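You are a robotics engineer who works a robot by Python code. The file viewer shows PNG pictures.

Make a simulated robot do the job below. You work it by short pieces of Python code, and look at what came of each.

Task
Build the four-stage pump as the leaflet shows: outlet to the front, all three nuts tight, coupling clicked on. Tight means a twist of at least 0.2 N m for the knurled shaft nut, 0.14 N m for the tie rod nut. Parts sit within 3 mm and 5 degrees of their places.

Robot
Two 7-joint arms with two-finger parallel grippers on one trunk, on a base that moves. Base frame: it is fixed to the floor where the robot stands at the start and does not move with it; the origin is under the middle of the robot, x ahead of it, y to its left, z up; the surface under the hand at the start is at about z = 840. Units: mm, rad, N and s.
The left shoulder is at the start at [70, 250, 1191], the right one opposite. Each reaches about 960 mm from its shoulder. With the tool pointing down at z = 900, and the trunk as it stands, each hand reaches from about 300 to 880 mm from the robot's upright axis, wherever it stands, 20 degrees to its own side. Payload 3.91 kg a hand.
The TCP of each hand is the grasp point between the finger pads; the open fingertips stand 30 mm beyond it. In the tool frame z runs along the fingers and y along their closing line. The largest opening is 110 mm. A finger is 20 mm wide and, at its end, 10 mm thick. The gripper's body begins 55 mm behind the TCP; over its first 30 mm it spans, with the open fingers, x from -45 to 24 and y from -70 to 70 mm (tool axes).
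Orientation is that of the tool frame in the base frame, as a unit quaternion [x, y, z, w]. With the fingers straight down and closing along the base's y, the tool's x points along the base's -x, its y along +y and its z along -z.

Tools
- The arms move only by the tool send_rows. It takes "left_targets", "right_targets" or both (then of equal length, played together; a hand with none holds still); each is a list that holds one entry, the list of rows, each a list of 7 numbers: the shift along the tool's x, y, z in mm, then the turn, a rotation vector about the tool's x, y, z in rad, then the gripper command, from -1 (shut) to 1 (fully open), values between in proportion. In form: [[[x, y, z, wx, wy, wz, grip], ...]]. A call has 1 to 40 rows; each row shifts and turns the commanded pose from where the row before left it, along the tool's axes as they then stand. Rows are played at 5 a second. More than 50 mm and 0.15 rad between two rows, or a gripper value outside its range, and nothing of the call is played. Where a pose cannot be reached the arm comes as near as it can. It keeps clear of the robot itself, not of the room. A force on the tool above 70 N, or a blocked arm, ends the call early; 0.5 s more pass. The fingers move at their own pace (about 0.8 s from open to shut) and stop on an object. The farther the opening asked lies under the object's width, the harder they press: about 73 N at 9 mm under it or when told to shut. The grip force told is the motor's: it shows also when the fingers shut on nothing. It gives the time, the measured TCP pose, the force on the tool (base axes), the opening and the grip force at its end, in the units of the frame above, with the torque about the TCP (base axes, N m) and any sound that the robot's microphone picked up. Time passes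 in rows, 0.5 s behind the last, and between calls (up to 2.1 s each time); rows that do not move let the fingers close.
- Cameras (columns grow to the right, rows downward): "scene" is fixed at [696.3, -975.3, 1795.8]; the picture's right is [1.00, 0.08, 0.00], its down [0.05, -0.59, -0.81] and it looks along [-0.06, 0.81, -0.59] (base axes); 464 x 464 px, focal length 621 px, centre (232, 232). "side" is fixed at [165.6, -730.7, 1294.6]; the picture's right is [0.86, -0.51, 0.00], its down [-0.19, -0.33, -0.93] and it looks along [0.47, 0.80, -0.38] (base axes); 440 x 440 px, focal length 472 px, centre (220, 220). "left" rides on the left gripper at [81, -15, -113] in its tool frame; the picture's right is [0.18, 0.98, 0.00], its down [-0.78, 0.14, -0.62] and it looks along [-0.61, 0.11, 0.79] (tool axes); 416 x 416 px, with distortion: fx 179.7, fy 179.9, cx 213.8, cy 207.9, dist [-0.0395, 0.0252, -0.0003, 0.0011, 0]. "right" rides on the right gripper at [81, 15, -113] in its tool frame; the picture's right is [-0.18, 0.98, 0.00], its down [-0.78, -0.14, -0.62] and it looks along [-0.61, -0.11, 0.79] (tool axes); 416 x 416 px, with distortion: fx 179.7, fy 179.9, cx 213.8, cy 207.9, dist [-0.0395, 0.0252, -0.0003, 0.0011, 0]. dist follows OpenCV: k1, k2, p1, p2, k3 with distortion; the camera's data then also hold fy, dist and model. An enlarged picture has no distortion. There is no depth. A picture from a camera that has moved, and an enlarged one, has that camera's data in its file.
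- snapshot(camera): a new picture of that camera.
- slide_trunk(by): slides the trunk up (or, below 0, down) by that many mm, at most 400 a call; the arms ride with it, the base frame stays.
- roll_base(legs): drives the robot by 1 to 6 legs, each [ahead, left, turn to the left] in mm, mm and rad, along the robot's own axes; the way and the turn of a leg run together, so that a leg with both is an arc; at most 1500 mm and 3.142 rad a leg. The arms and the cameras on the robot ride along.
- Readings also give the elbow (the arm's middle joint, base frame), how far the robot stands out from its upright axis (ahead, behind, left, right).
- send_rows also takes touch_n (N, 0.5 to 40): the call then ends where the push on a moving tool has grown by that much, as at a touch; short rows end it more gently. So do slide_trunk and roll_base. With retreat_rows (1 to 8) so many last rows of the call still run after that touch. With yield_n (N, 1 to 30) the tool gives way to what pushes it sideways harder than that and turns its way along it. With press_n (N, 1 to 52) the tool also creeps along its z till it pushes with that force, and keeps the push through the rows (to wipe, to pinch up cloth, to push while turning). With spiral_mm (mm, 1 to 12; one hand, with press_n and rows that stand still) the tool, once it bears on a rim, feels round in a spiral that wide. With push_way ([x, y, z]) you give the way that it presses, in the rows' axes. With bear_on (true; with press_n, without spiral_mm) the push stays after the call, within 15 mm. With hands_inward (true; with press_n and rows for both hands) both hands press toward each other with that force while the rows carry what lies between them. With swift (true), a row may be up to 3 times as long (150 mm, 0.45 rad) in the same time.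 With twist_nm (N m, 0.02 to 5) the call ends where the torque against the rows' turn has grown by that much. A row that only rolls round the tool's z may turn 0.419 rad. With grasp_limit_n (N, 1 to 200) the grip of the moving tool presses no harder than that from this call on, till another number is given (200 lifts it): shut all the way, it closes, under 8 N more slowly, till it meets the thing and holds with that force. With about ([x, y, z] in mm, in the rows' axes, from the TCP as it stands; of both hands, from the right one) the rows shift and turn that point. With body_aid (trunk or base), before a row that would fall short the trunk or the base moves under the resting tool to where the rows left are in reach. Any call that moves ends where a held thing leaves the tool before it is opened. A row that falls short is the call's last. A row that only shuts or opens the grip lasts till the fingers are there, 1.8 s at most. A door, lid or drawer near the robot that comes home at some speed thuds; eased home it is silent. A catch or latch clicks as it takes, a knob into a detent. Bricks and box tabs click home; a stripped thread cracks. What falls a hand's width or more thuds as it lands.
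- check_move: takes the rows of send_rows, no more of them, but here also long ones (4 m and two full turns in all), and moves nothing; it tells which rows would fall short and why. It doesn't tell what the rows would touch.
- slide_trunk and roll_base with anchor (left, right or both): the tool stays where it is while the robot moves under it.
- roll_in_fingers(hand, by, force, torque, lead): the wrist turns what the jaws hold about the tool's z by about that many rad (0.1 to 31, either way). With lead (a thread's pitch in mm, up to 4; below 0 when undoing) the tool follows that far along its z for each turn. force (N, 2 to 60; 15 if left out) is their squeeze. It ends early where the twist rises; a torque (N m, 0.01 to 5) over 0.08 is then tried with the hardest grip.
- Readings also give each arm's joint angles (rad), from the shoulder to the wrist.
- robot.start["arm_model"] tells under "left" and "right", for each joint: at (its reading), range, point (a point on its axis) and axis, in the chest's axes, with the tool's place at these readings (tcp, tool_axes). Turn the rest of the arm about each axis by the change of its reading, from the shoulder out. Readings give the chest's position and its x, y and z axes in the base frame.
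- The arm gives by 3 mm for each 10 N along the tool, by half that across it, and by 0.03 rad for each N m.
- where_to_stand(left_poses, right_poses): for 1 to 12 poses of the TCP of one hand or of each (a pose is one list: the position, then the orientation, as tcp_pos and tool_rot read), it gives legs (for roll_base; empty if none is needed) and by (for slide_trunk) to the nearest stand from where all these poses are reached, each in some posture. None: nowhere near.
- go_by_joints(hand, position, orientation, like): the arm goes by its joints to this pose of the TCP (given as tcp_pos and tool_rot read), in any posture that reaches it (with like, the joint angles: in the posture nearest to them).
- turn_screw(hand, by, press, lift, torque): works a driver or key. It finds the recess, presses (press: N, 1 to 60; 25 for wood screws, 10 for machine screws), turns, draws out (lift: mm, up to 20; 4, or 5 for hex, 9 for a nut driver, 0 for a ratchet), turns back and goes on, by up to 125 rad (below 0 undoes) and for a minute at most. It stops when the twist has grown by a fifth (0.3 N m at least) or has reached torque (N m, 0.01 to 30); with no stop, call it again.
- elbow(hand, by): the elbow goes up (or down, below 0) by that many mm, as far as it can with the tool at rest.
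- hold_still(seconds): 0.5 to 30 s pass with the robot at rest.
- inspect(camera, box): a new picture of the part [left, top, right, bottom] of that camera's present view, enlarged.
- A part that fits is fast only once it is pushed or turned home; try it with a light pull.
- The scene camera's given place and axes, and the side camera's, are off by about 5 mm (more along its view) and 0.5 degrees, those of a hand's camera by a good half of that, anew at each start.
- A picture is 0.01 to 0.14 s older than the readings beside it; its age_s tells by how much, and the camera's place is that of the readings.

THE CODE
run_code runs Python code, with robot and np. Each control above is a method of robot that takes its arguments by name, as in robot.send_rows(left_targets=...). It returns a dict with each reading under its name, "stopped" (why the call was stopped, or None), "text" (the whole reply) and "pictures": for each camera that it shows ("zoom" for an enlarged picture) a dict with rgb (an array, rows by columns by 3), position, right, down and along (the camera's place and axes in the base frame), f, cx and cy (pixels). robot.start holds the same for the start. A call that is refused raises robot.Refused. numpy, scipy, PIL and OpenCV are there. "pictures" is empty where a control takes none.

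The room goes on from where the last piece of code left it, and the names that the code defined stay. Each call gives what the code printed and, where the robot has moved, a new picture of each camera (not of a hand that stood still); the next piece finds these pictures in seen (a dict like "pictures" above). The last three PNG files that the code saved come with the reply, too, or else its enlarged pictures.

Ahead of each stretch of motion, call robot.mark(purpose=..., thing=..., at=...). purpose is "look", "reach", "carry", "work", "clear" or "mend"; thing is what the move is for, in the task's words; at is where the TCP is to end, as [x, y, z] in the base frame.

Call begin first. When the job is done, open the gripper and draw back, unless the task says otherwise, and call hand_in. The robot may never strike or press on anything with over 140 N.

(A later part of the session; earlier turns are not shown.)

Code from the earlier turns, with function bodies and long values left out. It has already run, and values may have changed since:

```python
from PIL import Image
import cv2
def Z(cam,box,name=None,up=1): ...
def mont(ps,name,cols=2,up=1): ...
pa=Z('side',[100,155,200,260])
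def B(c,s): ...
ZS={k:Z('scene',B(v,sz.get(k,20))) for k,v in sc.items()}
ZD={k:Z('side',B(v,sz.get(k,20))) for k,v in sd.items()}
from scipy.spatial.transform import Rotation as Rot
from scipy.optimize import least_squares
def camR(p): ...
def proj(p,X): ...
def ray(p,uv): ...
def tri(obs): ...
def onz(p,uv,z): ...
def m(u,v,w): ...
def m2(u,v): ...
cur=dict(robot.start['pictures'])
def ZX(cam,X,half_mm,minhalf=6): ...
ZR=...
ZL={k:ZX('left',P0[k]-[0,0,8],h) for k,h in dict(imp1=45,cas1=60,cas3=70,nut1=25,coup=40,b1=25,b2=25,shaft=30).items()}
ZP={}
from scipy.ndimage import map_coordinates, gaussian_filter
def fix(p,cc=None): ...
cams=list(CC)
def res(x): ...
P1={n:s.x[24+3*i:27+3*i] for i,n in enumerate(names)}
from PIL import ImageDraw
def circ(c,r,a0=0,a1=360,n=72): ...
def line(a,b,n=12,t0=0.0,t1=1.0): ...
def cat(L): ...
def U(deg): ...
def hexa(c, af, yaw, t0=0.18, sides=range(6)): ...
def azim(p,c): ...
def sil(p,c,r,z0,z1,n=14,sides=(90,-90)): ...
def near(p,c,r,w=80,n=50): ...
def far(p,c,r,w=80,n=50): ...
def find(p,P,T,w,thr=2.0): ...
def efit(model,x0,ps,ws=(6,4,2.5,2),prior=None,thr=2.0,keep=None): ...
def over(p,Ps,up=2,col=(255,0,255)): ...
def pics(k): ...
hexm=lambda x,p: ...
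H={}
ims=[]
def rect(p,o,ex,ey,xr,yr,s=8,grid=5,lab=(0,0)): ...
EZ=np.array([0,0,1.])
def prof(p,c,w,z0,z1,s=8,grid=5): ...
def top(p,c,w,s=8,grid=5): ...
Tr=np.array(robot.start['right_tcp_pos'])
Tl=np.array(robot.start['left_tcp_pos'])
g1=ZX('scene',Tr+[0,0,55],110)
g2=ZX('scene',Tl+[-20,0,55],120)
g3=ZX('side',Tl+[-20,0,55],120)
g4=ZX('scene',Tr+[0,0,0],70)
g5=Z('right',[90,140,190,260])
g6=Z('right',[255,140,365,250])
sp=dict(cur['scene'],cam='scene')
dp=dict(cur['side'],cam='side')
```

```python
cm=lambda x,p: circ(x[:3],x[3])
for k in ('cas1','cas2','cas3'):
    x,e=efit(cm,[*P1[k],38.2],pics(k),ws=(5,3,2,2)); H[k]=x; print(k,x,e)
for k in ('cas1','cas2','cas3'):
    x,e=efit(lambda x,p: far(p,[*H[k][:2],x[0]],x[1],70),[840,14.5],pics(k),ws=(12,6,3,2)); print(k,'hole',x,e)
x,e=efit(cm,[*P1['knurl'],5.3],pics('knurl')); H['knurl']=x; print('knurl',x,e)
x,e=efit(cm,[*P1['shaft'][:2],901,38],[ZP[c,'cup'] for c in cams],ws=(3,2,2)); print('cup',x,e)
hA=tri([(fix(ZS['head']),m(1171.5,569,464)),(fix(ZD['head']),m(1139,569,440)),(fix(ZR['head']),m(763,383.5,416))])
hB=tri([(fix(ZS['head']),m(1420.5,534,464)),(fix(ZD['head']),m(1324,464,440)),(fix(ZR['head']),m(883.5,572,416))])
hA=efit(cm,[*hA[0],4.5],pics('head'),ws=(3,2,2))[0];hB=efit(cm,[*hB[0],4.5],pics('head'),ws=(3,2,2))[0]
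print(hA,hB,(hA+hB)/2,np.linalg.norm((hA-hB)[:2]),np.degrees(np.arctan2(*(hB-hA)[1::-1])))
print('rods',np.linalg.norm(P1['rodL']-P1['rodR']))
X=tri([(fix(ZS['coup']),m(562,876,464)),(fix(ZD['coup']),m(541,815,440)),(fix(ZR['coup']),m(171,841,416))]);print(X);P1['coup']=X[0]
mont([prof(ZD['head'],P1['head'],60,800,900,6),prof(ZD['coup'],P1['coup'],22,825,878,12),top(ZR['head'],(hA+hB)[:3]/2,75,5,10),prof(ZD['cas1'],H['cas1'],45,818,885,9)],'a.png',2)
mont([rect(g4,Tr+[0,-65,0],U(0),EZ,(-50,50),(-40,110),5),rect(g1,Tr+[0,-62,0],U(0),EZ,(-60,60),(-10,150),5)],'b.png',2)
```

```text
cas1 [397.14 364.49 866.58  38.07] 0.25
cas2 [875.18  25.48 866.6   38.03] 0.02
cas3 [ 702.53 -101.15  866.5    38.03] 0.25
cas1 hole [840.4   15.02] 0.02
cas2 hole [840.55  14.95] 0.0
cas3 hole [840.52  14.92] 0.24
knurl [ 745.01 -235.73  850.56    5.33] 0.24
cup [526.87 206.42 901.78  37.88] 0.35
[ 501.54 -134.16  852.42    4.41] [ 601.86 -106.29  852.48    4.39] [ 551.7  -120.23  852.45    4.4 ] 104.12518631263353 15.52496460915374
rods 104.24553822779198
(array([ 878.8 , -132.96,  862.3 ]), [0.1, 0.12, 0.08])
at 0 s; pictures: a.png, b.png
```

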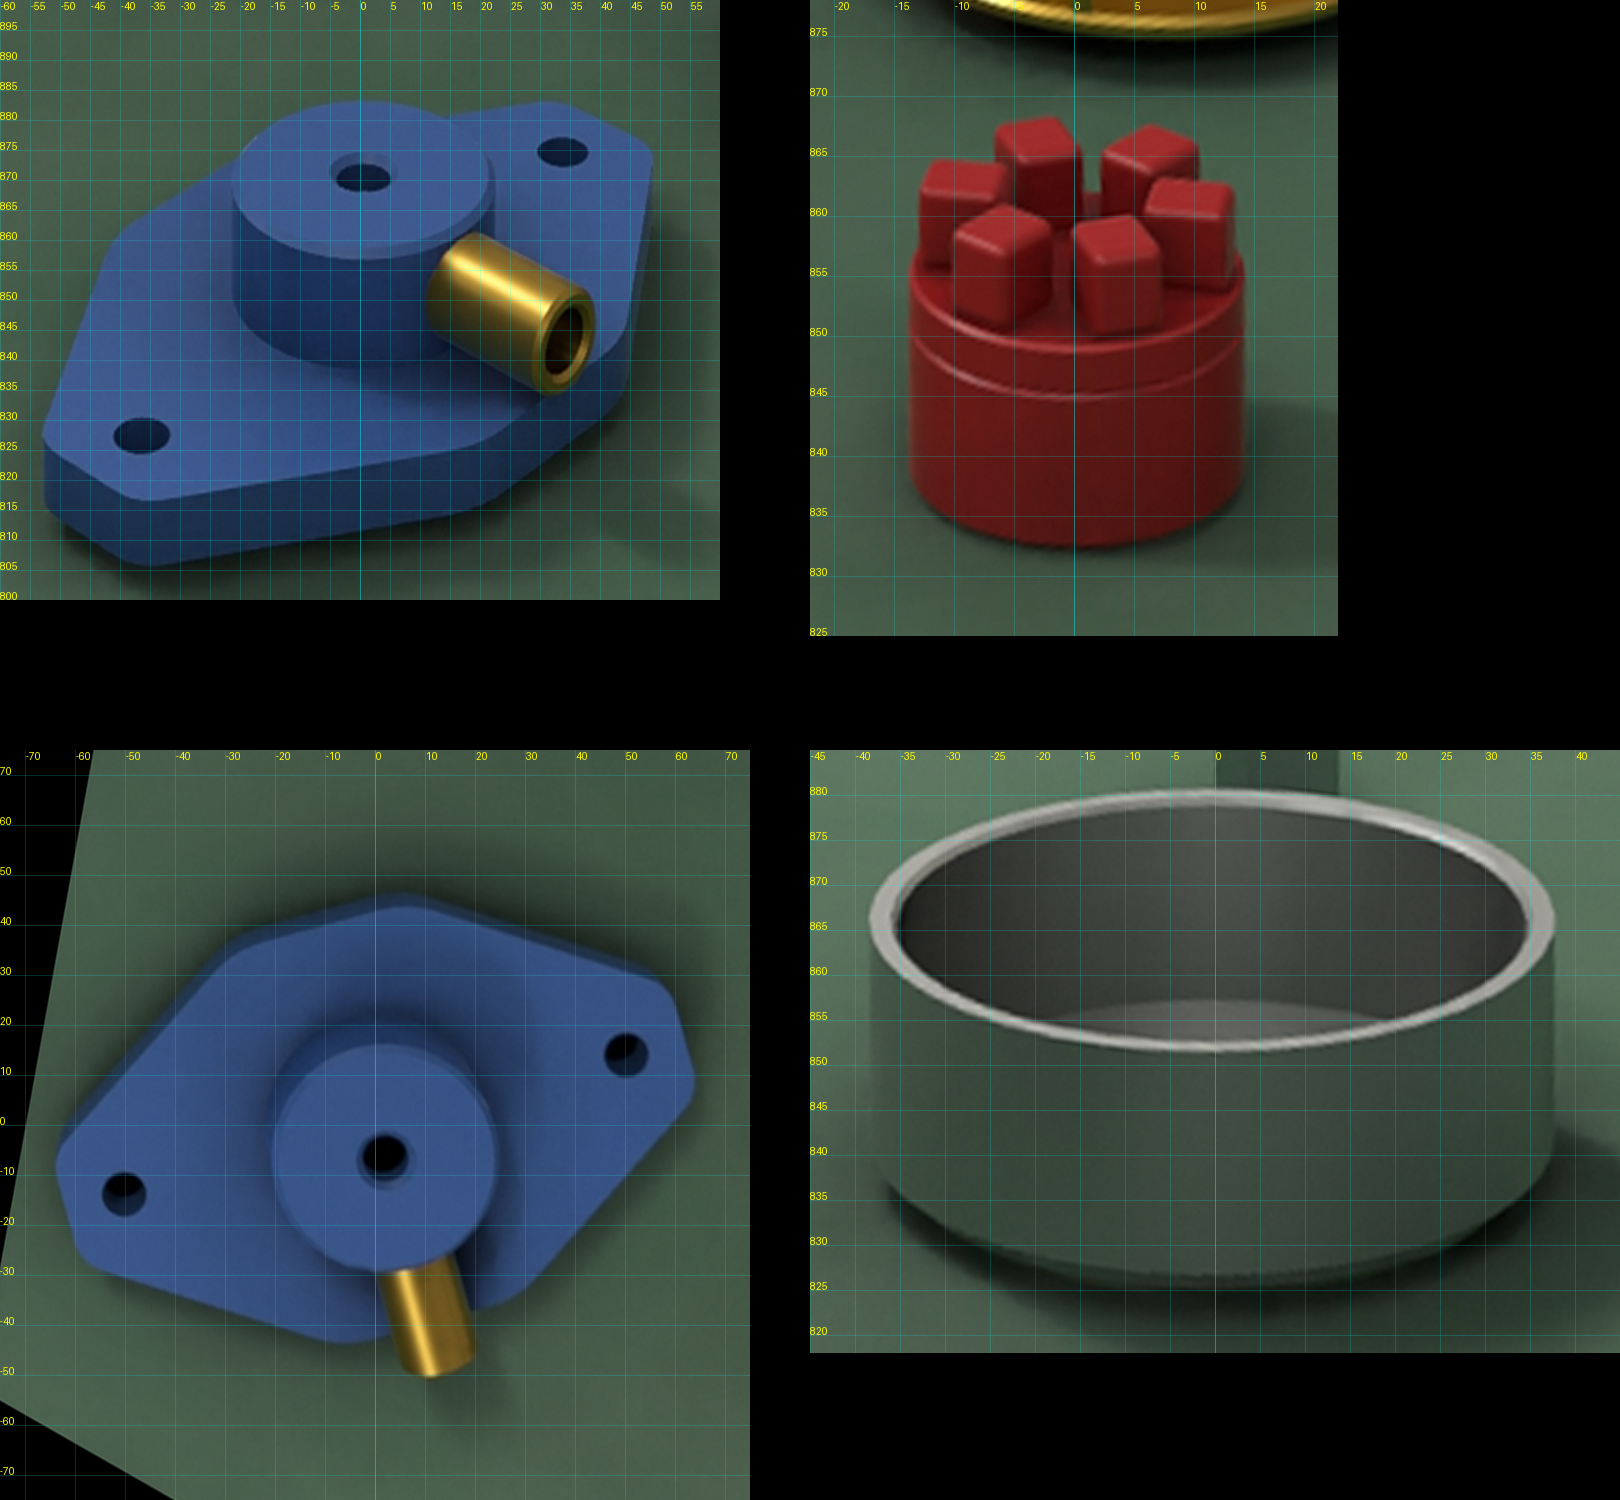

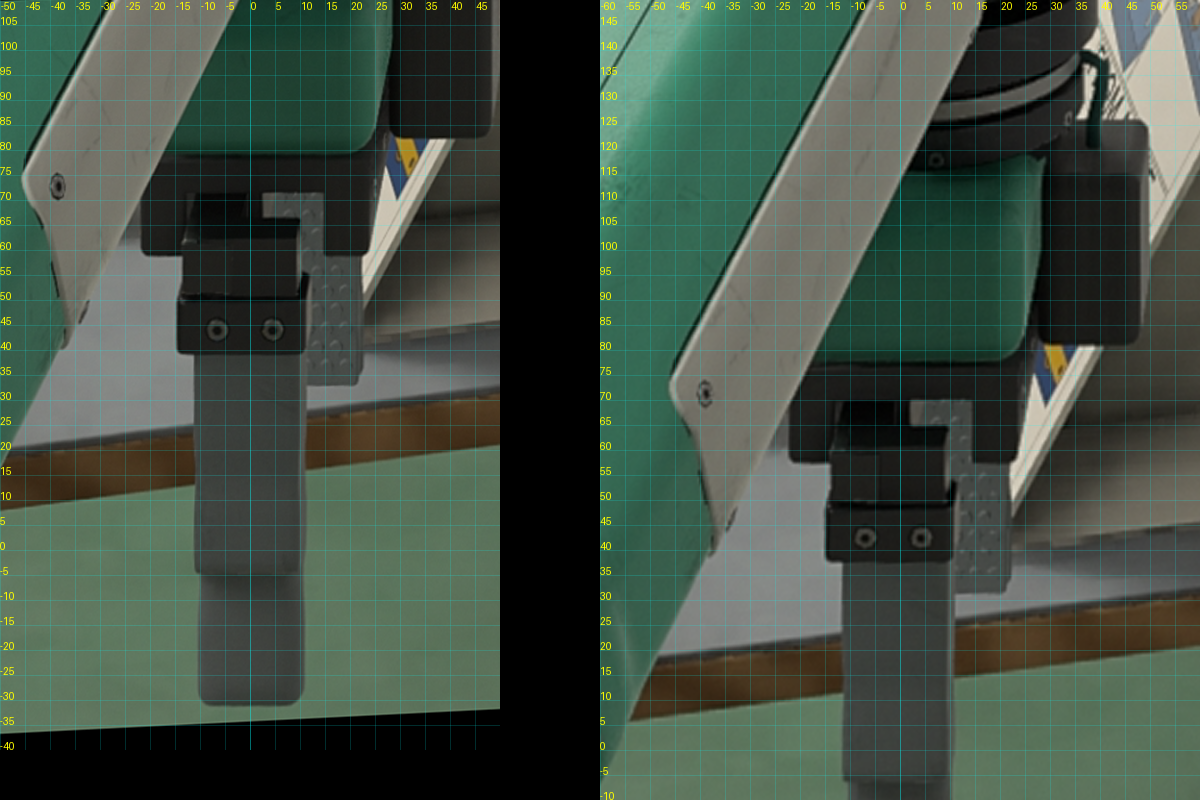

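```python
AM=robot.start['arm_model']; last=robot.start
def RT(psi,th=0):
    t=np.radians(th); x=U(psi)*np.cos(t)+EZ*np.sin(t); z=U(psi)*np.sin(t)-EZ*np.cos(t); return np.stack([x,np.cross(z,x),z],1)
def fk(h,q,chest):
    M=AM[h]; R=np.eye(3); t=np.zeros(3); ax=[];pt=[]
    for i in range(7):
        a=np.array(M['axis'][i],float);a/=np.linalg.norm(a);p=np.array(M['point'][i],float)
        ax.append(R@a);pt.append(R@p+t)
        Ri=Rot.from_rotvec(a*(q[i]-M['at'][i])).as_matrix(); t=t+R@(p-Ri@p); R=R@Ri
    cp,cR=chest
    return cR@(R@np.array(M['tcp'])+t)+cp, cR@R@np.array(M['tool_axes']).T, np.array(ax)@cR.T, np.array(pt)@cR.T+cp
def ik(h,p,R,q0,chest,it=60,null=0.05):
    q=np.array(q0,float); rg=np.array(AM[h]['range']); mid=rg.mean(1); hw=(rg[:,1]-rg[:,0])/2
    for k in range(it):
        pp,RR,ax,pt=fk(h,q,chest); e=np.r_[(p-pp)/300,Rot.from_matrix(R@RR.T).as_rotvec()]
        J=np.r_[np.cross(ax,pp-pt).T/300,ax.T]; Ji=J.T@np.linalg.inv(J@J.T+1e-3*np.eye(6))
        dq=Ji@e-(np.eye(7)-Ji@J)@(null*((q-mid)/hw)**5)*(k<it-5); dq*=min(1,0.3/max(abs(dq).max(),1e-9)); q=np.clip(q+dq,rg[:,0],rg[:,1])
    return q,np.linalg.norm(e)*300,min((q-rg[:,0]).min(),(rg[:,1]-q).min()),pt[3]
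def chest_of(r): return np.array(r['chest position']),np.array(r['chest axes']).T
print(fk('left',last['left_joint angles'],chest_of(last))[0],fk('right',last['right_joint angles'],chest_of(last))[0])
SH=np.array([526.8,206.6,0]); PY=13.8
def at(k,z): 
    c=SH if k=='pump' else (H[k] if k in H else P1[k]); return np.array([c[0],c[1],z])
def tcp_for(pt,R,off=(0,0,25)): return np.array(pt)-R@np.array(off,float)
L=[('imp1',857,-8,30),('pump',1050,14,30),('pump',897,14,30),('cas1',857,-43,58),('pump',1050,-43,58),('pump',917,-43,58),('nut1',845,-10,0),('rodL',1010,-10,0),('nut2',845,-14,0)]
Rr=[('imp2',857,4,30),('pump',1050,14,30),('pump',921,14,30),('cas3',857,104,0),('pump',1050,104,0),('imp3',857,90,0),('imp3',857,4,30),('cas2',857,104,0),('imp4',857,104,0),('knurl',845,104,0),('head',860,105.5,0),('pump',1050,14,0),('coup',850,104,0),('nut2',845,104,0),('rodR',1010,104,0)]
for bx,by,hd,dz in ((120,0,0,0),(130,30,8,0),(130,30,8,80)):
    cR=Rot.from_euler('z',hd,degrees=True).as_matrix(); ch=(np.array([bx+5,by+3,1190.5+dz]),cR); print(bx,by,hd,dz)
    for h,LL in (('left',L),('right',Rr)):
        q=np.array(last[h+'_joint angles']); pp,RR,_,_=fk(h,q,ch); ps0,th0=(-180,0) if h=='left' else (180,0)
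        for k,z,psi,th in LL:
            R=RT(psi,th); p=tcp_for(at(k,z),R)
            for t in np.linspace(0,1,7)[1:]: q,e,mg,el=ik(h,pp+(p-pp)*t,RT(ps0+(psi-ps0)*t,th0+(th-th0)*t),q,ch,it=15 if t<1 else 60,null=0.2)
            pp,ps0,th0=p,psi,th
            print('  ',h,k,z,psi,th,q,'err %.1f margin %.2f'%(e,mg),el.round())
```

```text
[ 396.23  477.24 1275.84] [ 572.12   50.69 1253.9 ]
120 0 0 0
   left imp1 857 -8 30 [-0.89  2.57 -0.09  2.23  2.86  0.49  2.74] err 29.8 margin 0.00 [ 463.  470. 1389.]
   left pump 1050 14 30 [-0.07  2.57  0.02  2.51  2.86  0.5   3.  ] err 305.3 margin 0.00 [ 233.  468. 1526.]
   left pump 897 14 30 [-1.15  2.57  2.04  2.51  2.86  2.01  1.34] err 840.5 margin 0.00 [ 496.  465. 1338.]
   left cas1 857 -43 58 [-1.15  2.57  2.57  2.51  2.86  2.01 -0.63] err 981.1 margin 0.00 [ 496.  459. 1347.]
   left pump 1050 -43 58 [-1.15  2.57  2.57  2.51  2.86  2.01 -0.01] err 823.8 margin 0.00 [ 496.  459. 1347.]
   left pump 917 -43 58 [-1.15  2.57  2.57  2.51  2.86  2.01  0.11] err 913.3 margin 0.00 [ 496.  459. 1347.]
   left nut1 845 -10 0 [-0.39  0.69  0.5   2.32 -2.24  2.01  0.01] err 11.8 margin 0.00 [ 94. 512. 904.]
   left rodL 1010 -10 0 [-0.64  2.27  0.6   2.38 -1.28  1.08  0.98] err 0.0 margin 0.13 [ 363.  550. 1395.]
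   left nut2 845 -14 0 [-1.15  2.57  0.65  1.09 -0.89  0.97  0.13] err 193.0 margin 0.00 [ 510.  458. 1318.]
   right imp2 857 4 30 [ 1.44 -0.15 -1.81  1.13 -2.12  1.18  1.4 ] err 0.0 margin 0.25 [ 580. -170. 1136.]
   right pump 1050 14 30 [ 1.99 -0.2  -1.72  1.87 -1.75  1.37  1.88] err 0.0 margin 0.20 [ 546. -150. 1349.]
   right pump 921 14 30 [ 1.64 -0.23 -1.84  1.85 -2.09  1.45  1.94] err 0.0 margin 0.17 [ 576. -140. 1212.]
   right cas3 857 104 0 [ 1.46  0.51 -1.74  1.68 -1.69  1.37 -0.63] err 0.0 margin 0.64 [ 547. -429. 1149.]
   right pump 1050 104 0 [ 1.91 -0.18 -1.68  1.58 -1.23  1.4  -0.1 ] err 0.0 margin 0.22 [ 559. -159. 1320.]
   right imp3 857 90 0 [ 1.42 -0.06 -1.62  0.33 -1.59  1.41 -1.17] err 24.7 margin 0.30 [ 574. -150. 1129.]
   right imp3 857 4 30 [ 1.41  0.23 -1.71  0.99 -2.01  0.97  0.87] err 0.0 margin 0.63 [ 580. -322. 1127.]
   right cas2 857 104 0 [ 1.42 -0.08 -1.64  0.61 -1.61  1.42 -1.11] err 0.0 margin 0.32 [ 584. -196. 1130.]
   right imp4 857 104 0 [ 1.27  1.07 -1.63  2.33 -1.9   1.44 -0.53] err 0.0 margin 0.19 [ 392. -590. 1127.]
   right knurl 845 104 0 [ 1.4   0.73 -1.67  1.59 -1.7   1.37 -0.94] err 0.0 margin 0.64 [ 498. -501. 1137.]
   right head 860 105.5 0 [ 1.43  0.67 -1.77  2.16 -1.82  1.4  -0.32] err 0.0 margin 0.36 [ 513. -482. 1142.]
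   right pump 1050 14 0 [ 1.92 -0.18 -1.69  1.58 -1.22  1.4   1.46] err 0.0 margin 0.22 [ 558. -158. 1322.]
   right coup 850 104 0 [ 1.43  0.27 -1.67  0.92 -1.6   1.38 -1.16] err 0.0 margin 0.62 [ 578. -338. 1134.]
   right nut2 845 104 0 [ 1.37 -0.28 -1.63  0.33 -1.67  1.41 -0.95] err 240.8 margin 0.12 [ 544.  -74. 1117.]
   right rodR 1010 104 0 [ 1.75 -0.4  -1.41  0.03 -1.47  1.65 -3.  ] err 613.6 margin 0.00 [ 547.  -75. 1250.]
130 30 8 0
   left imp1 857 -8 30 [-0.95  2.57  0.09  2.21  2.86  0.52  2.69] err 72.2 margin 0.00 [ 418.  541. 1372.]
   left pump 1050 14 30 [0.06 2.57 0.18 2.51 2.86 0.5  3.  ] err 390.7 margin 0.00 [ 133.  499. 1530.]
   left pump 897 14 30 [-1.15  2.57  1.95  2.51  2.86  2.01  0.8 ] err 817.2 margin 0.00 [ 447.  531. 1340.]
   left cas1 857 -43 58 [-1.15  2.57  2.57  2.51  2.86  2.01 -0.5 ] err 987.4 margin 0.00 [ 439.  536. 1347.]
   left pump 1050 -43 58 [-1.15  2.57  2.57  2.51  2.86  2.01  0.03] err 854.2 margin 0.00 [ 439.  536. 1347.]
   left pump 917 -43 58 [-1.15  2.57  2.57  2.51  2.86  2.01  0.19] err 939.7 margin 0.00 [ 439.  536. 1347.]
   left nut1 845 -10 0 [-0.86  2.57 -0.28  2.26 -2.86 -0.11 -3.  ] err 410.8 margin 0.00 [ 396.  544. 1396.]
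   left rodL 1010 -10 0 [-0.43  2.57  0.2   2.18 -2.86 -0.69 -3.  ] err 322.1 margin 0.00 [ 292.  521. 1491.]
   left nut2 845 -14 0 [-1.15  2.57  0.25  1.04 -2.86 -0.92 -3.  ] err 482.5 margin 0.00 [ 450.  543. 1313.]
   right imp2 857 4 30 [ 1.48  0.12 -1.84  1.41 -2.16  1.22  1.55] err 0.0 margin 0.52 [ 633. -180. 1150.]
   right pump 1050 14 30 [ 2.03 -0.03 -1.76  2.05 -1.74  1.39  2.01] err 0.0 margin 0.37 [ 587. -126. 1365.]
   right pump 921 14 30 [ 1.68 -0.07 -1.88  2.04 -2.09  1.48  2.09] err 0.0 margin 0.34 [ 622. -107. 1228.]
   right cas3 857 104 0 [ 1.42  0.8  -1.69  1.86 -1.74  1.39 -0.59] err 0.0 margin 0.62 [ 561. -436. 1143.]
   right pump 1050 104 0 [ 1.92  0.03 -1.7   1.8  -1.25  1.38  0.03] err 0.0 margin 0.44 [ 608. -150. 1328.]
   right imp3 857 90 0 [ 1.42  0.26 -1.62  0.63 -1.58  1.41 -1.06] err 0.0 margin 0.60 [ 631. -238. 1133.]
   right imp3 857 4 30 [ 1.4   0.55 -1.68  1.26 -2.09  1.01  0.98] err 0.0 margin 0.77 [ 606. -348. 1128.]
   right cas2 857 104 0 [ 1.44  0.28 -1.68  1.02 -1.6   1.39 -0.92] err 0.0 margin 0.62 [ 631. -245. 1140.]
   right imp4 857 104 0 [ 1.03  1.37 -1.44  2.44 -1.94  1.4  -0.58] err 0.0 margin 0.07 [ 374. -580. 1142.]
   right knurl 845 104 0 [ 1.31  1.02 -1.57  1.74 -1.74  1.38 -0.93] err 0.0 margin 0.63 [ 499. -503. 1133.]
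   right head 860 105.5 0 [ 1.32  0.95 -1.68  2.31 -1.89  1.44 -0.31] err 0.0 margin 0.20 [ 518. -485. 1128.]
   right pump 1050 14 0 [ 1.94  0.03 -1.72  1.8  -1.23  1.37  1.6 ] err 0.0 margin 0.43 [ 606. -149. 1332.]
   right coup 850 104 0 [ 1.42  0.59 -1.66  1.19 -1.62  1.37 -1.06] err 0.0 margin 0.64 [ 600. -366. 1139.]
   right nut2 845 104 0 [ 1.38 -0.27 -1.62  0.36 -1.65  1.4  -0.97] err 82.9 margin 0.13 [ 562.   15. 1122.]
   right rodR 1010 104 0 [ 1.84  0.16 -1.74  1.92 -1.35  1.37  0.04] err 0.0 margin 0.56 [ 622. -198. 1295.]
130 30 8 80
   left imp1 857 -8 30 [-1.15  2.57  0.16  2.09  2.86  0.61  2.57] err 72.3 margin 0.00 [ 449.  544. 1392.]
   left pump 1050 14 30 [-1.15  2.57  2.06  2.51  2.86  2.01  0.43] err 796.3 margin 0.00 [ 446.  532. 1422.]
   left pump 897 14 30 [-1.15  2.57  1.53  2.51  2.86  2.01  1.65] err 757.4 margin 0.00 [ 451.  530. 1413.]
   left cas1 857 -43 58 [-1.15  1.69 -0.    2.24  1.41  0.43  2.51] err 51.6 margin 0.00 [ 162.  688. 1274.]
   left pump 1050 -43 58 [-0.93  2.41  0.31  2.51  2.63  0.68  2.18] err 38.1 margin 0.00 [ 380.  583. 1436.]
   left pump 917 -43 58 [-1.15  2.57  0.26  2.38  2.36  0.98  2.32] err 109.4 margin 0.00 [ 450.  543. 1393.]
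   left nut1 845 -10 0 [-1.1   2.57 -0.23  2.22  2.86  0.21  2.63] err 63.3 margin 0.00 [ 437.  549. 1407.]
   left rodL 1010 -10 0 [-0.63  2.57  0.16  2.36  2.86 -0.07  3.  ] err 173.7 margin 0.00 [ 347.  530. 1534.]
   left nut2 845 -14 0 [-1.15  2.57  0.4   1.17  2.51 -0.66  3.  ] err 336.2 margin 0.00 [ 451.  541. 1394.]
   right imp2 857 4 30 [ 1.34  0.09 -1.87  1.3  -2.28  1.15  1.56] err 0.0 margin 0.49 [ 623. -169. 1176.]
   right pump 1050 14 30 [ 1.82 -0.06 -1.83  2.06 -1.96  1.45  2.08] err 0.0 margin 0.34 [ 613. -111. 1364.]
   right pump 921 14 30 [ 1.46 -0.06 -1.95  1.97 -2.3   1.51  2.07] err 0.0 margin 0.34 [ 621. -111. 1220.]
   right cas3 857 104 0 [ 1.25  0.76 -1.67  1.77 -1.87  1.31 -0.61] err 0.0 margin 0.70 [ 557. -426. 1173.]
   right pump 1050 104 0 [ 1.75  0.02 -1.75  1.81 -1.43  1.36  0.08] err 0.0 margin 0.43 [ 625. -143. 1340.]
   right imp3 857 90 0 [ 1.3   0.16 -1.58  0.42 -1.64  1.31 -1.17] err 0.0 margin 0.39 [ 622. -199. 1167.]
   right imp3 857 4 30 [ 1.29  0.49 -1.7   1.15 -2.16  0.89  0.99] err 0.0 margin 0.70 [ 603. -329. 1168.]
   right cas2 857 104 0 [ 1.31  0.24 -1.66  0.91 -1.68  1.31 -0.97] err 0.0 margin 0.64 [ 623. -228. 1170.]
   right imp4 857 104 0 [ 0.81  1.3  -1.44  2.33 -2.14  1.29 -0.58] err 0.0 margin 0.19 [ 381. -571. 1186.]
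   right knurl 845 104 0 [ 1.15  0.97 -1.54  1.65 -1.84  1.28 -0.95] err 0.0 margin 0.73 [ 501. -491. 1171.]
   right head 860 105.5 0 [ 1.1   0.92 -1.66  2.21 -2.08  1.39 -0.35] err 0.0 margin 0.30 [ 505. -479. 1153.]
   right pump 1050 14 0 [ 1.76  0.02 -1.76  1.81 -1.43  1.35  1.65] err 0.0 margin 0.42 [ 624. -143. 1342.]
   right coup 850 104 0 [ 1.29  0.55 -1.63  1.09 -1.69  1.28 -1.11] err 0.0 margin 0.72 [ 597. -349. 1172.]
   right nut2 845 104 0 [ 1.26 -0.4  -1.61  0.03 -1.69  1.3  -1.14] err 93.0 margin 0.00 [ 578.  -33. 1157.]
   right rodR 1010 104 0 [ 1.66  0.15 -1.79  1.92 -1.55  1.35  0.08] err 0.0 margin 0.55 [ 634. -193. 1305.]
at 0 s; pictures: none, as the robot has not moved
```

```python
def plan(h,LL,stand,q=None,ps0=180,verbose=True):
    bx,by,hd,dz=stand
    cR=Rot.from_euler('z',hd,degrees=True).as_matrix(); ch=(np.array([bx+5,by+3,1190.5+dz]),cR)
    q=np.array(last[h+'_joint angles']); pp,RR,_,_=fk(h,q,ch); ps0,th0=ps0+hd,0
    for k,z,psi,th in LL:
        R=RT(psi,th); p=tcp_for(at(k,z),R)
        for t in np.linspace(0,1,7)[1:]: q2,e,mg,el=ik(h,pp+(p-pp)*t,RT(ps0+(psi-ps0)*t,th0+(th-th0)*t),q if t<0.2 else q2,ch,it=15 if t<1 else 60,null=0.2)
        if e<1: q,pp,ps0,th0=q2,p,psi,th
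        print('  ',h,k,z,psi,th,q2,'err %.1f margin %.2f'%(e,mg),el.round())
Rr=[('imp2',857,4,30),('pump',1050,14,30),('pump',897,14,30),('cas3',857,40,58),('pump',1050,71,58),('pump',917,71,58),('imp3',857,4,30),('cas2',857,104,0),('pump',1050,104,0),('imp4',857,104,0),('knurl',845,104,0),('head',860,105.5,0),('head',1000,105.5,0),('pump',1050,14,0),('nut2',845,106,0),('rodR',1010,104,0),('rodL',1010,104,0),('imp1',857,104,0),('cas1',857,104,0),('nut1',845,110,0)]
L=[('cas1',857,284,0),('pump',1050,284,0),('pump',960,284,0),('imp1',857,200,0),('pump',1050,194,0),('nut1',845,170,0),('rodL',1010,170,0)]
for st in ((90,130,20,40),(100,140,26,40)):
    print(st); plan('right',Rr,st); plan('left',L,st)
def pose(k,z,psi,th):
    R=RT(psi,th); return [*map(float,tcp_for(at(k,z),R)),*map(float,Rot.from_matrix(R).as_quat())]
sel=[0,1,3,4,6,9,11,14,15]
print(robot.where_to_stand(right_poses=[pose(*Rr[i]) for i in sel],left_poses=[pose(*l) for l in L]))
print(robot.where_to_stand(right_poses=[pose(*Rr[i]) for i in sel+[17,18,19]]))
```

```text
(90, 130, 20, 40)
   right imp2 857 4 30 [ 1.35  0.63 -1.76  1.66 -2.33  1.21  1.53] err 0.0 margin 0.53 [ 625. -177. 1154.]
   right pump 1050 14 30 [ 1.9   0.45 -1.85  2.4  -1.93  1.51  2.08] err 0.0 margin 0.11 [ 626. -109. 1344.]
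   right pump 897 14 30 [ 1.44  0.45 -1.95  2.31 -2.42  1.58  2.08] err 0.0 margin 0.21 [ 640. -105. 1176.]
   right cas3 857 40 58 [-0.52  0.86  0.22  2.05 -2.08  0.54 -0.24] err 0.0 margin 0.46 [ 245. -407.  997.]
   right pump 1050 71 58 [ 0.45  0.76 -0.62  2.51 -2.38  1.2   0.36] err 26.2 margin 0.00 [ 471. -282.  969.]
   right pump 917 71 58 [-0.11  0.43 -0.36  2.39 -2.49  1.1  -0.24] err 0.0 margin 0.12 [ 280. -238.  864.]
   right imp3 857 4 30 [ 1.11  0.95 -1.34  1.3  -2.15  0.95  0.78] err 0.0 margin 0.71 [ 562. -300. 1125.]
   right cas2 857 104 0 [ 1.34  0.75 -1.6   1.19 -1.66  1.34 -1.01] err 0.0 margin 0.67 [ 612. -221. 1160.]
   right pump 1050 104 0 [ 1.82  0.55 -1.75  2.14 -1.41  1.42  0.09] err 0.0 margin 0.37 [ 629. -146. 1316.]
   right imp4 857 104 0 [ 0.63  1.85 -1.35  2.3  -1.9   0.9  -0.87] err 0.0 margin 0.21 [ 330. -465. 1306.]
   right knurl 845 104 0 [ 0.81  1.38 -1.14  1.65 -1.73  1.27 -1.2 ] err 0.0 margin 0.74 [ 445. -422. 1172.]
   right head 860 105.5 0 [ 0.64  1.49 -1.14  2.31 -1.97  1.26 -0.62] err 0.0 margin 0.20 [ 414. -442. 1195.]
   right head 1000 105.5 0 [ 0.74  1.6  -0.81  2.42 -1.61  1.51 -0.66] err 0.0 margin 0.09 [ 392. -453. 1237.]
   right pump 1050 14 0 [ 1.83  0.55 -1.75  2.14 -1.4   1.42  1.66] err 0.0 margin 0.37 [ 629. -146. 1318.]
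   right nut2 845 106 0 [ 1.35  0.1  -1.61  0.55 -1.63  1.35 -1.04] err 0.0 margin 0.50 [ 616.   35. 1142.]
   right rodR 1010 104 0 [ 1.71  0.7  -1.75  2.22 -1.53  1.44  0.04] err 0.0 margin 0.29 [ 623. -202. 1273.]
   right rodL 1010 104 0 [ 1.74  0.4  -1.77  2.05 -1.49  1.38  0.16] err 0.0 margin 0.46 [ 639.  -85. 1292.]
   right imp1 857 104 0 [ 1.4   0.23 -1.76  1.49 -1.72  1.34 -0.17] err 0.0 margin 0.64 [ 633.  -18. 1161.]
   right cas1 857 104 0 [ 1.39  0.   -1.85  1.84 -1.82  1.36  0.43] err 0.0 margin 0.40 [ 606.   70. 1155.]
   right nut1 845 110 0 [ 1.33 -0.18 -1.79  1.45 -1.79  1.38  0.11] err 0.0 margin 0.22 [ 569.  132. 1135.]
   left cas1 857 284 0 [-1.15  2.57  0.87  2.31  1.26 -1.03  3.  ] err 155.3 margin 0.00 [ 302.  690. 1361.]
   left pump 1050 284 0 [-1.11  2.57  1.21  1.99  1.88 -1.13  3.  ] err 193.4 margin 0.00 [ 295.  684. 1385.]
   left pump 960 284 0 [-1.15  2.57  1.14  2.02  1.67 -1.08  3.  ] err 219.5 margin 0.00 [ 303.  688. 1366.]
   left imp1 857 200 0 [-1.15  2.57  0.9   1.72  1.72 -0.9   1.37] err 256.1 margin 0.00 [ 302.  690. 1362.]
   left pump 1050 194 0 [-1.15  2.57  1.31  1.98  1.83 -1.24  1.62] err 212.7 margin 0.00 [ 302.  686. 1369.]
   left nut1 845 170 0 [-1.15  2.57  0.56  2.16  1.37 -0.73  1.02] err 40.1 margin 0.00 [ 300.  693. 1356.]
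   left rodL 1010 170 0 [-1.15  2.57  1.22  2.04  1.76 -1.18  1.15] err 166.6 margin 0.00 [ 302.  687. 1367.]
(100, 140, 26, 40)
   right imp2 857 4 30 [ 1.29  0.82 -1.7   1.79 -2.38  1.25  1.57] err 0.0 margin 0.48 [ 646. -183. 1149.]
   right pump 1050 14 30 [ 1.91  0.56 -1.87  2.51 -1.93  1.56  2.18] err 0.0 margin 0.00 [ 659.  -85. 1342.]
   right pump 897 14 30 [ 1.4   0.57 -1.96  2.41 -2.47  1.66  2.15] err 0.0 margin 0.10 [ 669.  -84. 1165.]
   right cas3 857 40 58 [ 2.15  2.1  -2.57  2.11 -2.26  0.22  0.12] err 80.4 margin 0.00 [ 291. -436. 1109.]
   right pump 1050 71 58 [ 0.6   1.16 -0.86  2.51 -2.51  0.94  0.7 ] err 94.6 margin 0.00 [ 531. -330. 1094.]
   right pump 917 71 58 [-0.28  0.48 -0.22  2.47 -2.5   1.04 -0.23] err 0.0 margin 0.04 [ 283. -250.  881.]
   right imp3 857 4 30 [ 0.87  1.13 -1.08  1.43 -2.2   0.98  0.79] err 0.0 margin 0.66 [ 565. -307. 1117.]
   right cas2 857 104 0 [ 1.28  0.96 -1.54  1.35 -1.69  1.34 -0.95] err 0.0 margin 0.67 [ 626. -234. 1161.]
   right pump 1050 104 0 [ 1.82  0.7  -1.73  2.26 -1.42  1.45  0.18] err 0.0 margin 0.25 [ 660. -137. 1306.]
   right imp4 857 104 0 [ 0.54  2.02 -1.47  2.33 -1.94  0.68 -0.85] err 0.0 margin 0.19 [ 367. -421. 1363.]
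   right knurl 845 104 0 [ 0.44  1.59 -0.91  1.73 -1.63  1.1  -1.21] err 0.0 margin 0.79 [ 463. -408. 1228.]
   right head 860 105.5 0 [ 0.23  1.73 -0.91  2.38 -1.99  1.01 -0.55] err 0.0 margin 0.13 [ 450. -412. 1280.]
   right head 1000 105.5 0 [ 0.43  2.01 -0.73  2.49 -1.52  1.11 -0.72] err 0.0 margin 0.02 [ 388. -409. 1380.]
   right pump 1050 14 0 [ 1.82  0.7  -1.74  2.26 -1.42  1.45  1.75] err 0.0 margin 0.25 [ 659. -137. 1308.]
   right nut2 845 106 0 [ 1.35  0.37 -1.64  0.89 -1.64  1.33 -0.86] err 0.0 margin 0.67 [ 664.   -5. 1148.]
   right rodR 1010 104 0 [ 1.69  0.86 -1.73  2.34 -1.56  1.47  0.11] err 0.0 margin 0.17 [ 649. -196. 1261.]
   right rodL 1010 104 0 [ 1.74  0.54 -1.76  2.18 -1.51  1.4   0.25] err 0.0 margin 0.34 [ 671.  -73. 1285.]
   right imp1 857 104 0 [ 1.39  0.4  -1.75  1.65 -1.76  1.34 -0.08] err 0.0 margin 0.67 [ 668.  -16. 1161.]
   right cas1 857 104 0 [ 1.4   0.11 -1.86  1.95 -1.85  1.35  0.54] err 0.0 margin 0.51 [ 639.   96. 1157.]
   right nut1 845 110 0 [ 1.36 -0.05 -1.81  1.59 -1.79  1.36  0.23] err 0.0 margin 0.35 [ 606.  153. 1143.]
   left cas1 857 284 0 [-1.15  2.57  0.93  2.29  1.28 -1.05  3.  ] err 175.7 margin 0.00 [ 253.  718. 1362.]
   left pump 1050 284 0 [-1.11  2.57  1.24  2.    1.87 -1.11  3.  ] err 245.6 margin 0.00 [ 246.  712. 1385.]
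   left pump 960 284 0 [-1.15  2.57  1.18  2.04  1.65 -1.09  3.  ] err 270.9 margin 0.00 [ 253.  716. 1366.]
   left imp1 857 200 0 [-1.15  2.57  0.96  1.73  1.68 -0.91  1.4 ] err 313.0 margin 0.00 [ 253.  718. 1363.]
   left pump 1050 194 0 [-1.15  2.57  1.34  1.99  1.83 -1.22  1.63] err 268.8 margin 0.00 [ 253.  715. 1369.]
   left nut1 845 170 0 [-1.15  2.57  0.68  2.13  1.39 -0.79  0.99] err 90.9 margin 0.00 [ 252.  720. 1358.]
   left rodL 1010 170 0 [-1.15  2.57  1.25  2.03  1.76 -1.17  1.16] err 223.4 margin 0.00 [ 253.  715. 1368.]
{'stopped': None, 'text': 'legs: [[300.0, 225.0, 0.0], [0.0, 0.0, 0.524]]\nby: 300.0', 'legs': [[300.0, 225.0, 0.0], [0.0, 0.0, 0.524]], 'by': 300.0, 'pictures': {}}
{'stopped': None, 'text': 'legs: [[75.0, 150.0, 0.0], [0.0, 0.0, 0.524]]\nby: -200.0', 'legs': [[75.0, 150.0, 0.0], [0.0, 0.0, 0.524]], 'by': -200.0, 'pictures': {}}
at 0 s; pictures: scene, side
```

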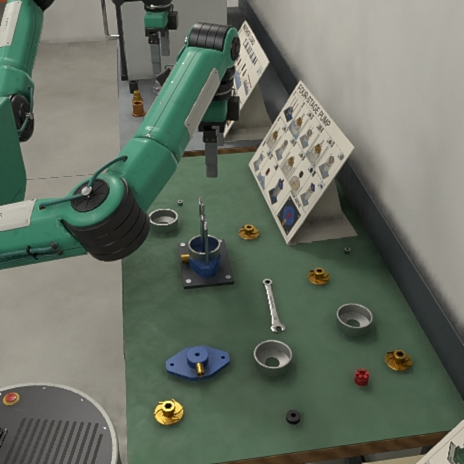

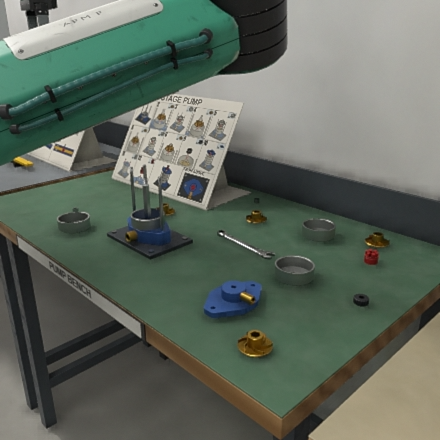

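```python
Rr=[('imp4',857,184.2,30),('pump',1045,194,30),('pump',897,194,30),('cas3',857,125,58),('pump',1050,137,58),('pump',917,137,58),('imp2',857,124,30),('pump',1045,194,30),('cas2',857,104,0),('pump',1050,104,0),('imp3',857,104,0),('cas1',857,104,0),('imp1',857,104,0),('knurl',845,104,0),('head',860,105.5,0),('pump',1050,14,0),('pump',990,14,0),('nut2',845,106,0),('rodR',1010,104,0),('nut1',845,110,0),('rodL',1010,104,0),('coup',850,104,0)]
for st in ((90,130,20,0),(95,140,22,0)):
    print(st); plan('right',Rr,st)
```

```text
(90, 130, 20, 0)
   right imp4 857 184.2 30 [ 0.83  1.66 -1.3   2.06 -1.41  1.54 -2.5 ] err 0.0 margin 0.46 [ 373. -460. 1204.]
   right pump 1045 194 30 [ 1.77  0.53 -1.72  1.83 -0.9   1.59 -1.77] err 0.0 margin 0.42 [ 634. -137. 1260.]
   right pump 897 194 30 [ 1.47  0.52 -1.74  1.8  -1.18  1.49 -1.81] err 0.0 margin 0.51 [ 639. -131. 1154.]
   right cas3 857 125 58 [ 0.92  1.23 -1.28  1.34 -0.71  1.51 -1.95] err 0.0 margin 0.50 [ 488. -386. 1103.]
   right pump 1050 137 58 [ 1.24  0.89 -1.24  2.01 -0.86  1.17 -1.09] err 0.0 margin 0.51 [ 584. -277. 1111.]
   right pump 917 137 58 [ 0.98  0.86 -1.26  1.92 -1.02  1.12 -1.28] err 0.0 margin 0.59 [ 562. -275. 1044.]
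   right imp2 857 124 30 [ 1.27  0.65 -1.45  1.19 -1.25  1.31 -1.38] err 0.0 margin 0.70 [ 619. -185. 1097.]
   right pump 1045 194 30 [ 1.77  0.53 -1.72  1.83 -0.9   1.59 -1.77] err 0.0 margin 0.42 [ 634. -137. 1260.]
   right cas2 857 104 0 [ 1.41  0.77 -1.63  1.23 -1.62  1.38 -0.99] err 0.0 margin 0.63 [ 613. -227. 1143.]
   right pump 1050 104 0 [ 1.92  0.55 -1.73  2.12 -1.3   1.44  0.07] err 0.0 margin 0.39 [ 621. -150. 1307.]
   right imp3 857 104 0 [ 1.4   0.72 -1.59  0.8  -1.57  1.39 -1.39] err 0.0 margin 0.61 [ 619. -209. 1138.]
   right cas1 857 104 0 [ 1.49 -0.   -1.83  1.88 -1.73  1.36  0.44] err 0.0 margin 0.40 [ 611.   73. 1154.]
   right imp1 857 104 0 [ 1.48  0.24 -1.76  1.53 -1.65  1.36 -0.16] err 0.0 margin 0.65 [ 637.  -20. 1151.]
   right knurl 845 104 0 [ 1.08  1.43 -1.37  1.69 -1.67  1.31 -1.19] err 0.0 margin 0.70 [ 443. -427. 1158.]
   right head 860 105.5 0 [ 0.78  1.54 -1.17  2.36 -1.87  1.32 -0.63] err 0.0 margin 0.15 [ 407. -447. 1172.]
   right pump 1050 14 0 [ 1.92  0.55 -1.74  2.12 -1.3   1.44  1.63] err 0.0 margin 0.39 [ 620. -149. 1310.]
   right pump 990 14 0 [ 1.79  0.55 -1.76  2.14 -1.45  1.41  1.67] err 0.0 margin 0.37 [ 632. -144. 1263.]
   right nut2 845 106 0 [ 1.41  0.14 -1.63  0.63 -1.6   1.39 -0.99] err 0.0 margin 0.54 [ 625.   21. 1126.]
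   right rodR 1010 104 0 [ 1.81  0.7  -1.74  2.22 -1.42  1.45  0.02] err 0.0 margin 0.30 [ 617. -204. 1265.]
   right nut1 845 110 0 [ 1.42 -0.18 -1.78  1.5  -1.7   1.38  0.13] err 0.0 margin 0.23 [ 576.  134. 1131.]
   right rodL 1010 104 0 [ 1.83  0.41 -1.75  2.05 -1.39  1.4   0.14] err 0.0 margin 0.46 [ 633.  -89. 1285.]
   right coup 850 104 0 [ 1.35  1.02 -1.56  1.24 -1.63  1.37 -1.23] err 0.0 margin 0.64 [ 565. -315. 1140.]
(95, 140, 22, 0)
   right imp4 857 184.2 30 [ 0.75  1.74 -1.28  2.07 -1.39  1.47 -2.54] err 0.0 margin 0.44 [ 378. -446. 1229.]
   right pump 1045 194 30 [ 1.77  0.6  -1.71  1.9  -0.9   1.58 -1.74] err 0.0 margin 0.42 [ 645. -137. 1256.]
   right pump 897 194 30 [ 1.46  0.59 -1.72  1.87 -1.2   1.49 -1.78] err 0.0 margin 0.52 [ 649. -131. 1151.]
   right cas3 857 125 58 [ 0.86  1.3  -1.25  1.37 -0.69  1.5  -1.98] err 0.0 margin 0.51 [ 491. -381. 1113.]
   right pump 1050 137 58 [ 1.2   0.97 -1.2   2.06 -0.86  1.17 -1.09] err 0.0 margin 0.45 [ 587. -277. 1110.]
   right pump 917 137 58 [ 0.94  0.94 -1.23  1.97 -1.02  1.1  -1.28] err 0.0 margin 0.54 [ 566. -276. 1048.]
   right imp2 857 124 30 [ 1.25  0.74 -1.43  1.27 -1.26  1.3  -1.36] err 0.0 margin 0.71 [ 625. -190. 1097.]
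   right pump 1045 194 30 [ 1.77  0.6  -1.71  1.9  -0.9   1.58 -1.74] err 0.0 margin 0.43 [ 645. -137. 1256.]
   right cas2 857 104 0 [ 1.4   0.86 -1.61  1.3  -1.63  1.38 -0.98] err 0.0 margin 0.63 [ 618. -231. 1143.]
   right pump 1050 104 0 [ 1.92  0.62 -1.72  2.18 -1.31  1.45  0.1 ] err 0.0 margin 0.33 [ 632. -147. 1303.]
   right imp3 857 104 0 [ 1.39  0.82 -1.58  0.88 -1.58  1.39 -1.36] err 0.0 margin 0.62 [ 623. -218. 1139.]
   right cas1 857 104 0 [ 1.49  0.05 -1.83  1.94 -1.74  1.35  0.49] err 0.0 margin 0.45 [ 625.   85. 1155.]
   right imp1 857 104 0 [ 1.48  0.32 -1.76  1.61 -1.67  1.36 -0.12] err 0.0 margin 0.65 [ 652.  -20. 1152.]
   right knurl 845 104 0 [ 1.01  1.51 -1.32  1.72 -1.65  1.27 -1.21] err 0.0 margin 0.73 [ 443. -420. 1170.]
   right head 860 105.5 0 [ 0.63  1.64 -1.08  2.39 -1.87  1.23 -0.64] err 0.0 margin 0.13 [ 408. -436. 1203.]
   right pump 1050 14 0 [ 1.93  0.62 -1.73  2.18 -1.3   1.45  1.67] err 0.0 margin 0.33 [ 631. -147. 1306.]
   right pump 990 14 0 [ 1.78  0.61 -1.76  2.2  -1.46  1.42  1.7 ] err 0.0 margin 0.31 [ 643. -141. 1259.]
   right nut2 845 106 0 [ 1.41  0.25 -1.65  0.79 -1.6   1.39 -0.92] err 0.0 margin 0.62 [ 645.    4. 1129.]
   right rodR 1010 104 0 [ 1.81  0.77 -1.73  2.27 -1.43  1.47  0.05] err 0.0 margin 0.24 [ 626. -202. 1260.]
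   right nut1 845 110 0 [ 1.44 -0.12 -1.79  1.57 -1.7   1.37  0.18] err 0.0 margin 0.28 [ 593.  144. 1135.]
   right rodL 1010 104 0 [ 1.83  0.47 -1.75  2.11 -1.39  1.4   0.17] err 0.0 margin 0.40 [ 645.  -85. 1283.]
   right coup 850 104 0 [ 1.32  1.1  -1.53  1.29 -1.63  1.37 -1.23] err 0.0 margin 0.64 [ 565. -315. 1141.]
at 0 s; pictures: none, as the robot has not moved
```

```python
def show(r):
    global last
    last=r
    R=Rot.from_quat(r['right_tool_rot']).as_matrix()
    print('t',r['t'],'stop:',r['stopped'],'| tcp',np.array(r['right_tcp_pos']),'psi %.2f th %.2f roll %.2f'%(np.degrees(np.arctan2(R[0,1],-R[1,1]))%360,np.degrees(np.arcsin(R[2,0])),np.degrees(np.arcsin(R[2,1]))),
      '| F',np.array(r['right_ft_force']),'M',np.array(r['right_moment']),'| open',r['right_opening'],r['right_grasp_force'])
    print('   q',np.array(r['right_joint angles']),'elbow',np.array(r['right_elbow']),'chest',np.array(r['chest position']))
    known=('t:','left_','right_','trunk travel','robot x','stands out','chest')
    for l in r['text'].split('\n'):
        if l and not l.startswith(known): print('   >>',l)
    for k,v in r.get('pictures',{}).items(): cur[k]=v
    return r
robot.mark(purpose='reach',thing='stand at the pump bench, for the first impeller',at=[612,375,1252])
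r=show(robot.roll_base(legs=[[113,112,0.346]])); print(r['text'])
```

```text
t 1.6 stop: None | tcp [ 614.4  372.9 1254.4] psi 200.15 th -0.02 roll 0.11 | F [-0.5 -1.1 -1.1] M [0.04 0.01 0.01] | open 110.2 0.1
   q [ 1.85  0.11 -1.28  1.31 -1.37  1.94 -1.86] elbow [ 615.4   29.3 1307.7] chest [  94.8  129.6 1189.5]
t: 1.6
left_tcp_pos: [300.2, 711.5, 1276.1]
left_tool_rot: [-0.177, 0.984, 0.0, 0.001]
left_ft_force: [-0.1, -1.0, -0.3]
left_moment: [0.0, 0.02, 0.04]
left_opening: 110.5
left_grasp_force: 0.0
left_joint angles: [0.185, 2.077, 0.204, 1.901, 2.182, -1.751, 0.393]
left_elbow: [-63.0, 710.0, 1389.1]
right_tcp_pos: [614.4, 372.9, 1254.4]
right_tool_rot: [-0.175, 0.985, 0.001, 0.0]
right_ft_force: [-0.5, -1.1, -1.1]
right_moment: [0.04, 0.01, 0.01]
right_opening: 110.2
right_grasp_force: 0.1
right_joint angles: [1.85, 0.11, -1.279, 1.311, -1.372, 1.943, -1.864]
right_elbow: [615.4, 29.3, 1307.7]
trunk travel left (down, up): [-626.0, 314.0]
robot x, y, heading: [90.1, 129.5, 0.355]
stands out: [622.0, 290.0, 681.0, 354.0]
chest position: [94.8, 129.6, 1189.5]
chest axes: [[0.9383, 0.3459, -0.0016], [-0.3459, 0.9383, 0.0007], [0.0017, -0.0001, 1.0]]
at 2 s; pictures: scene, right, left, side
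```

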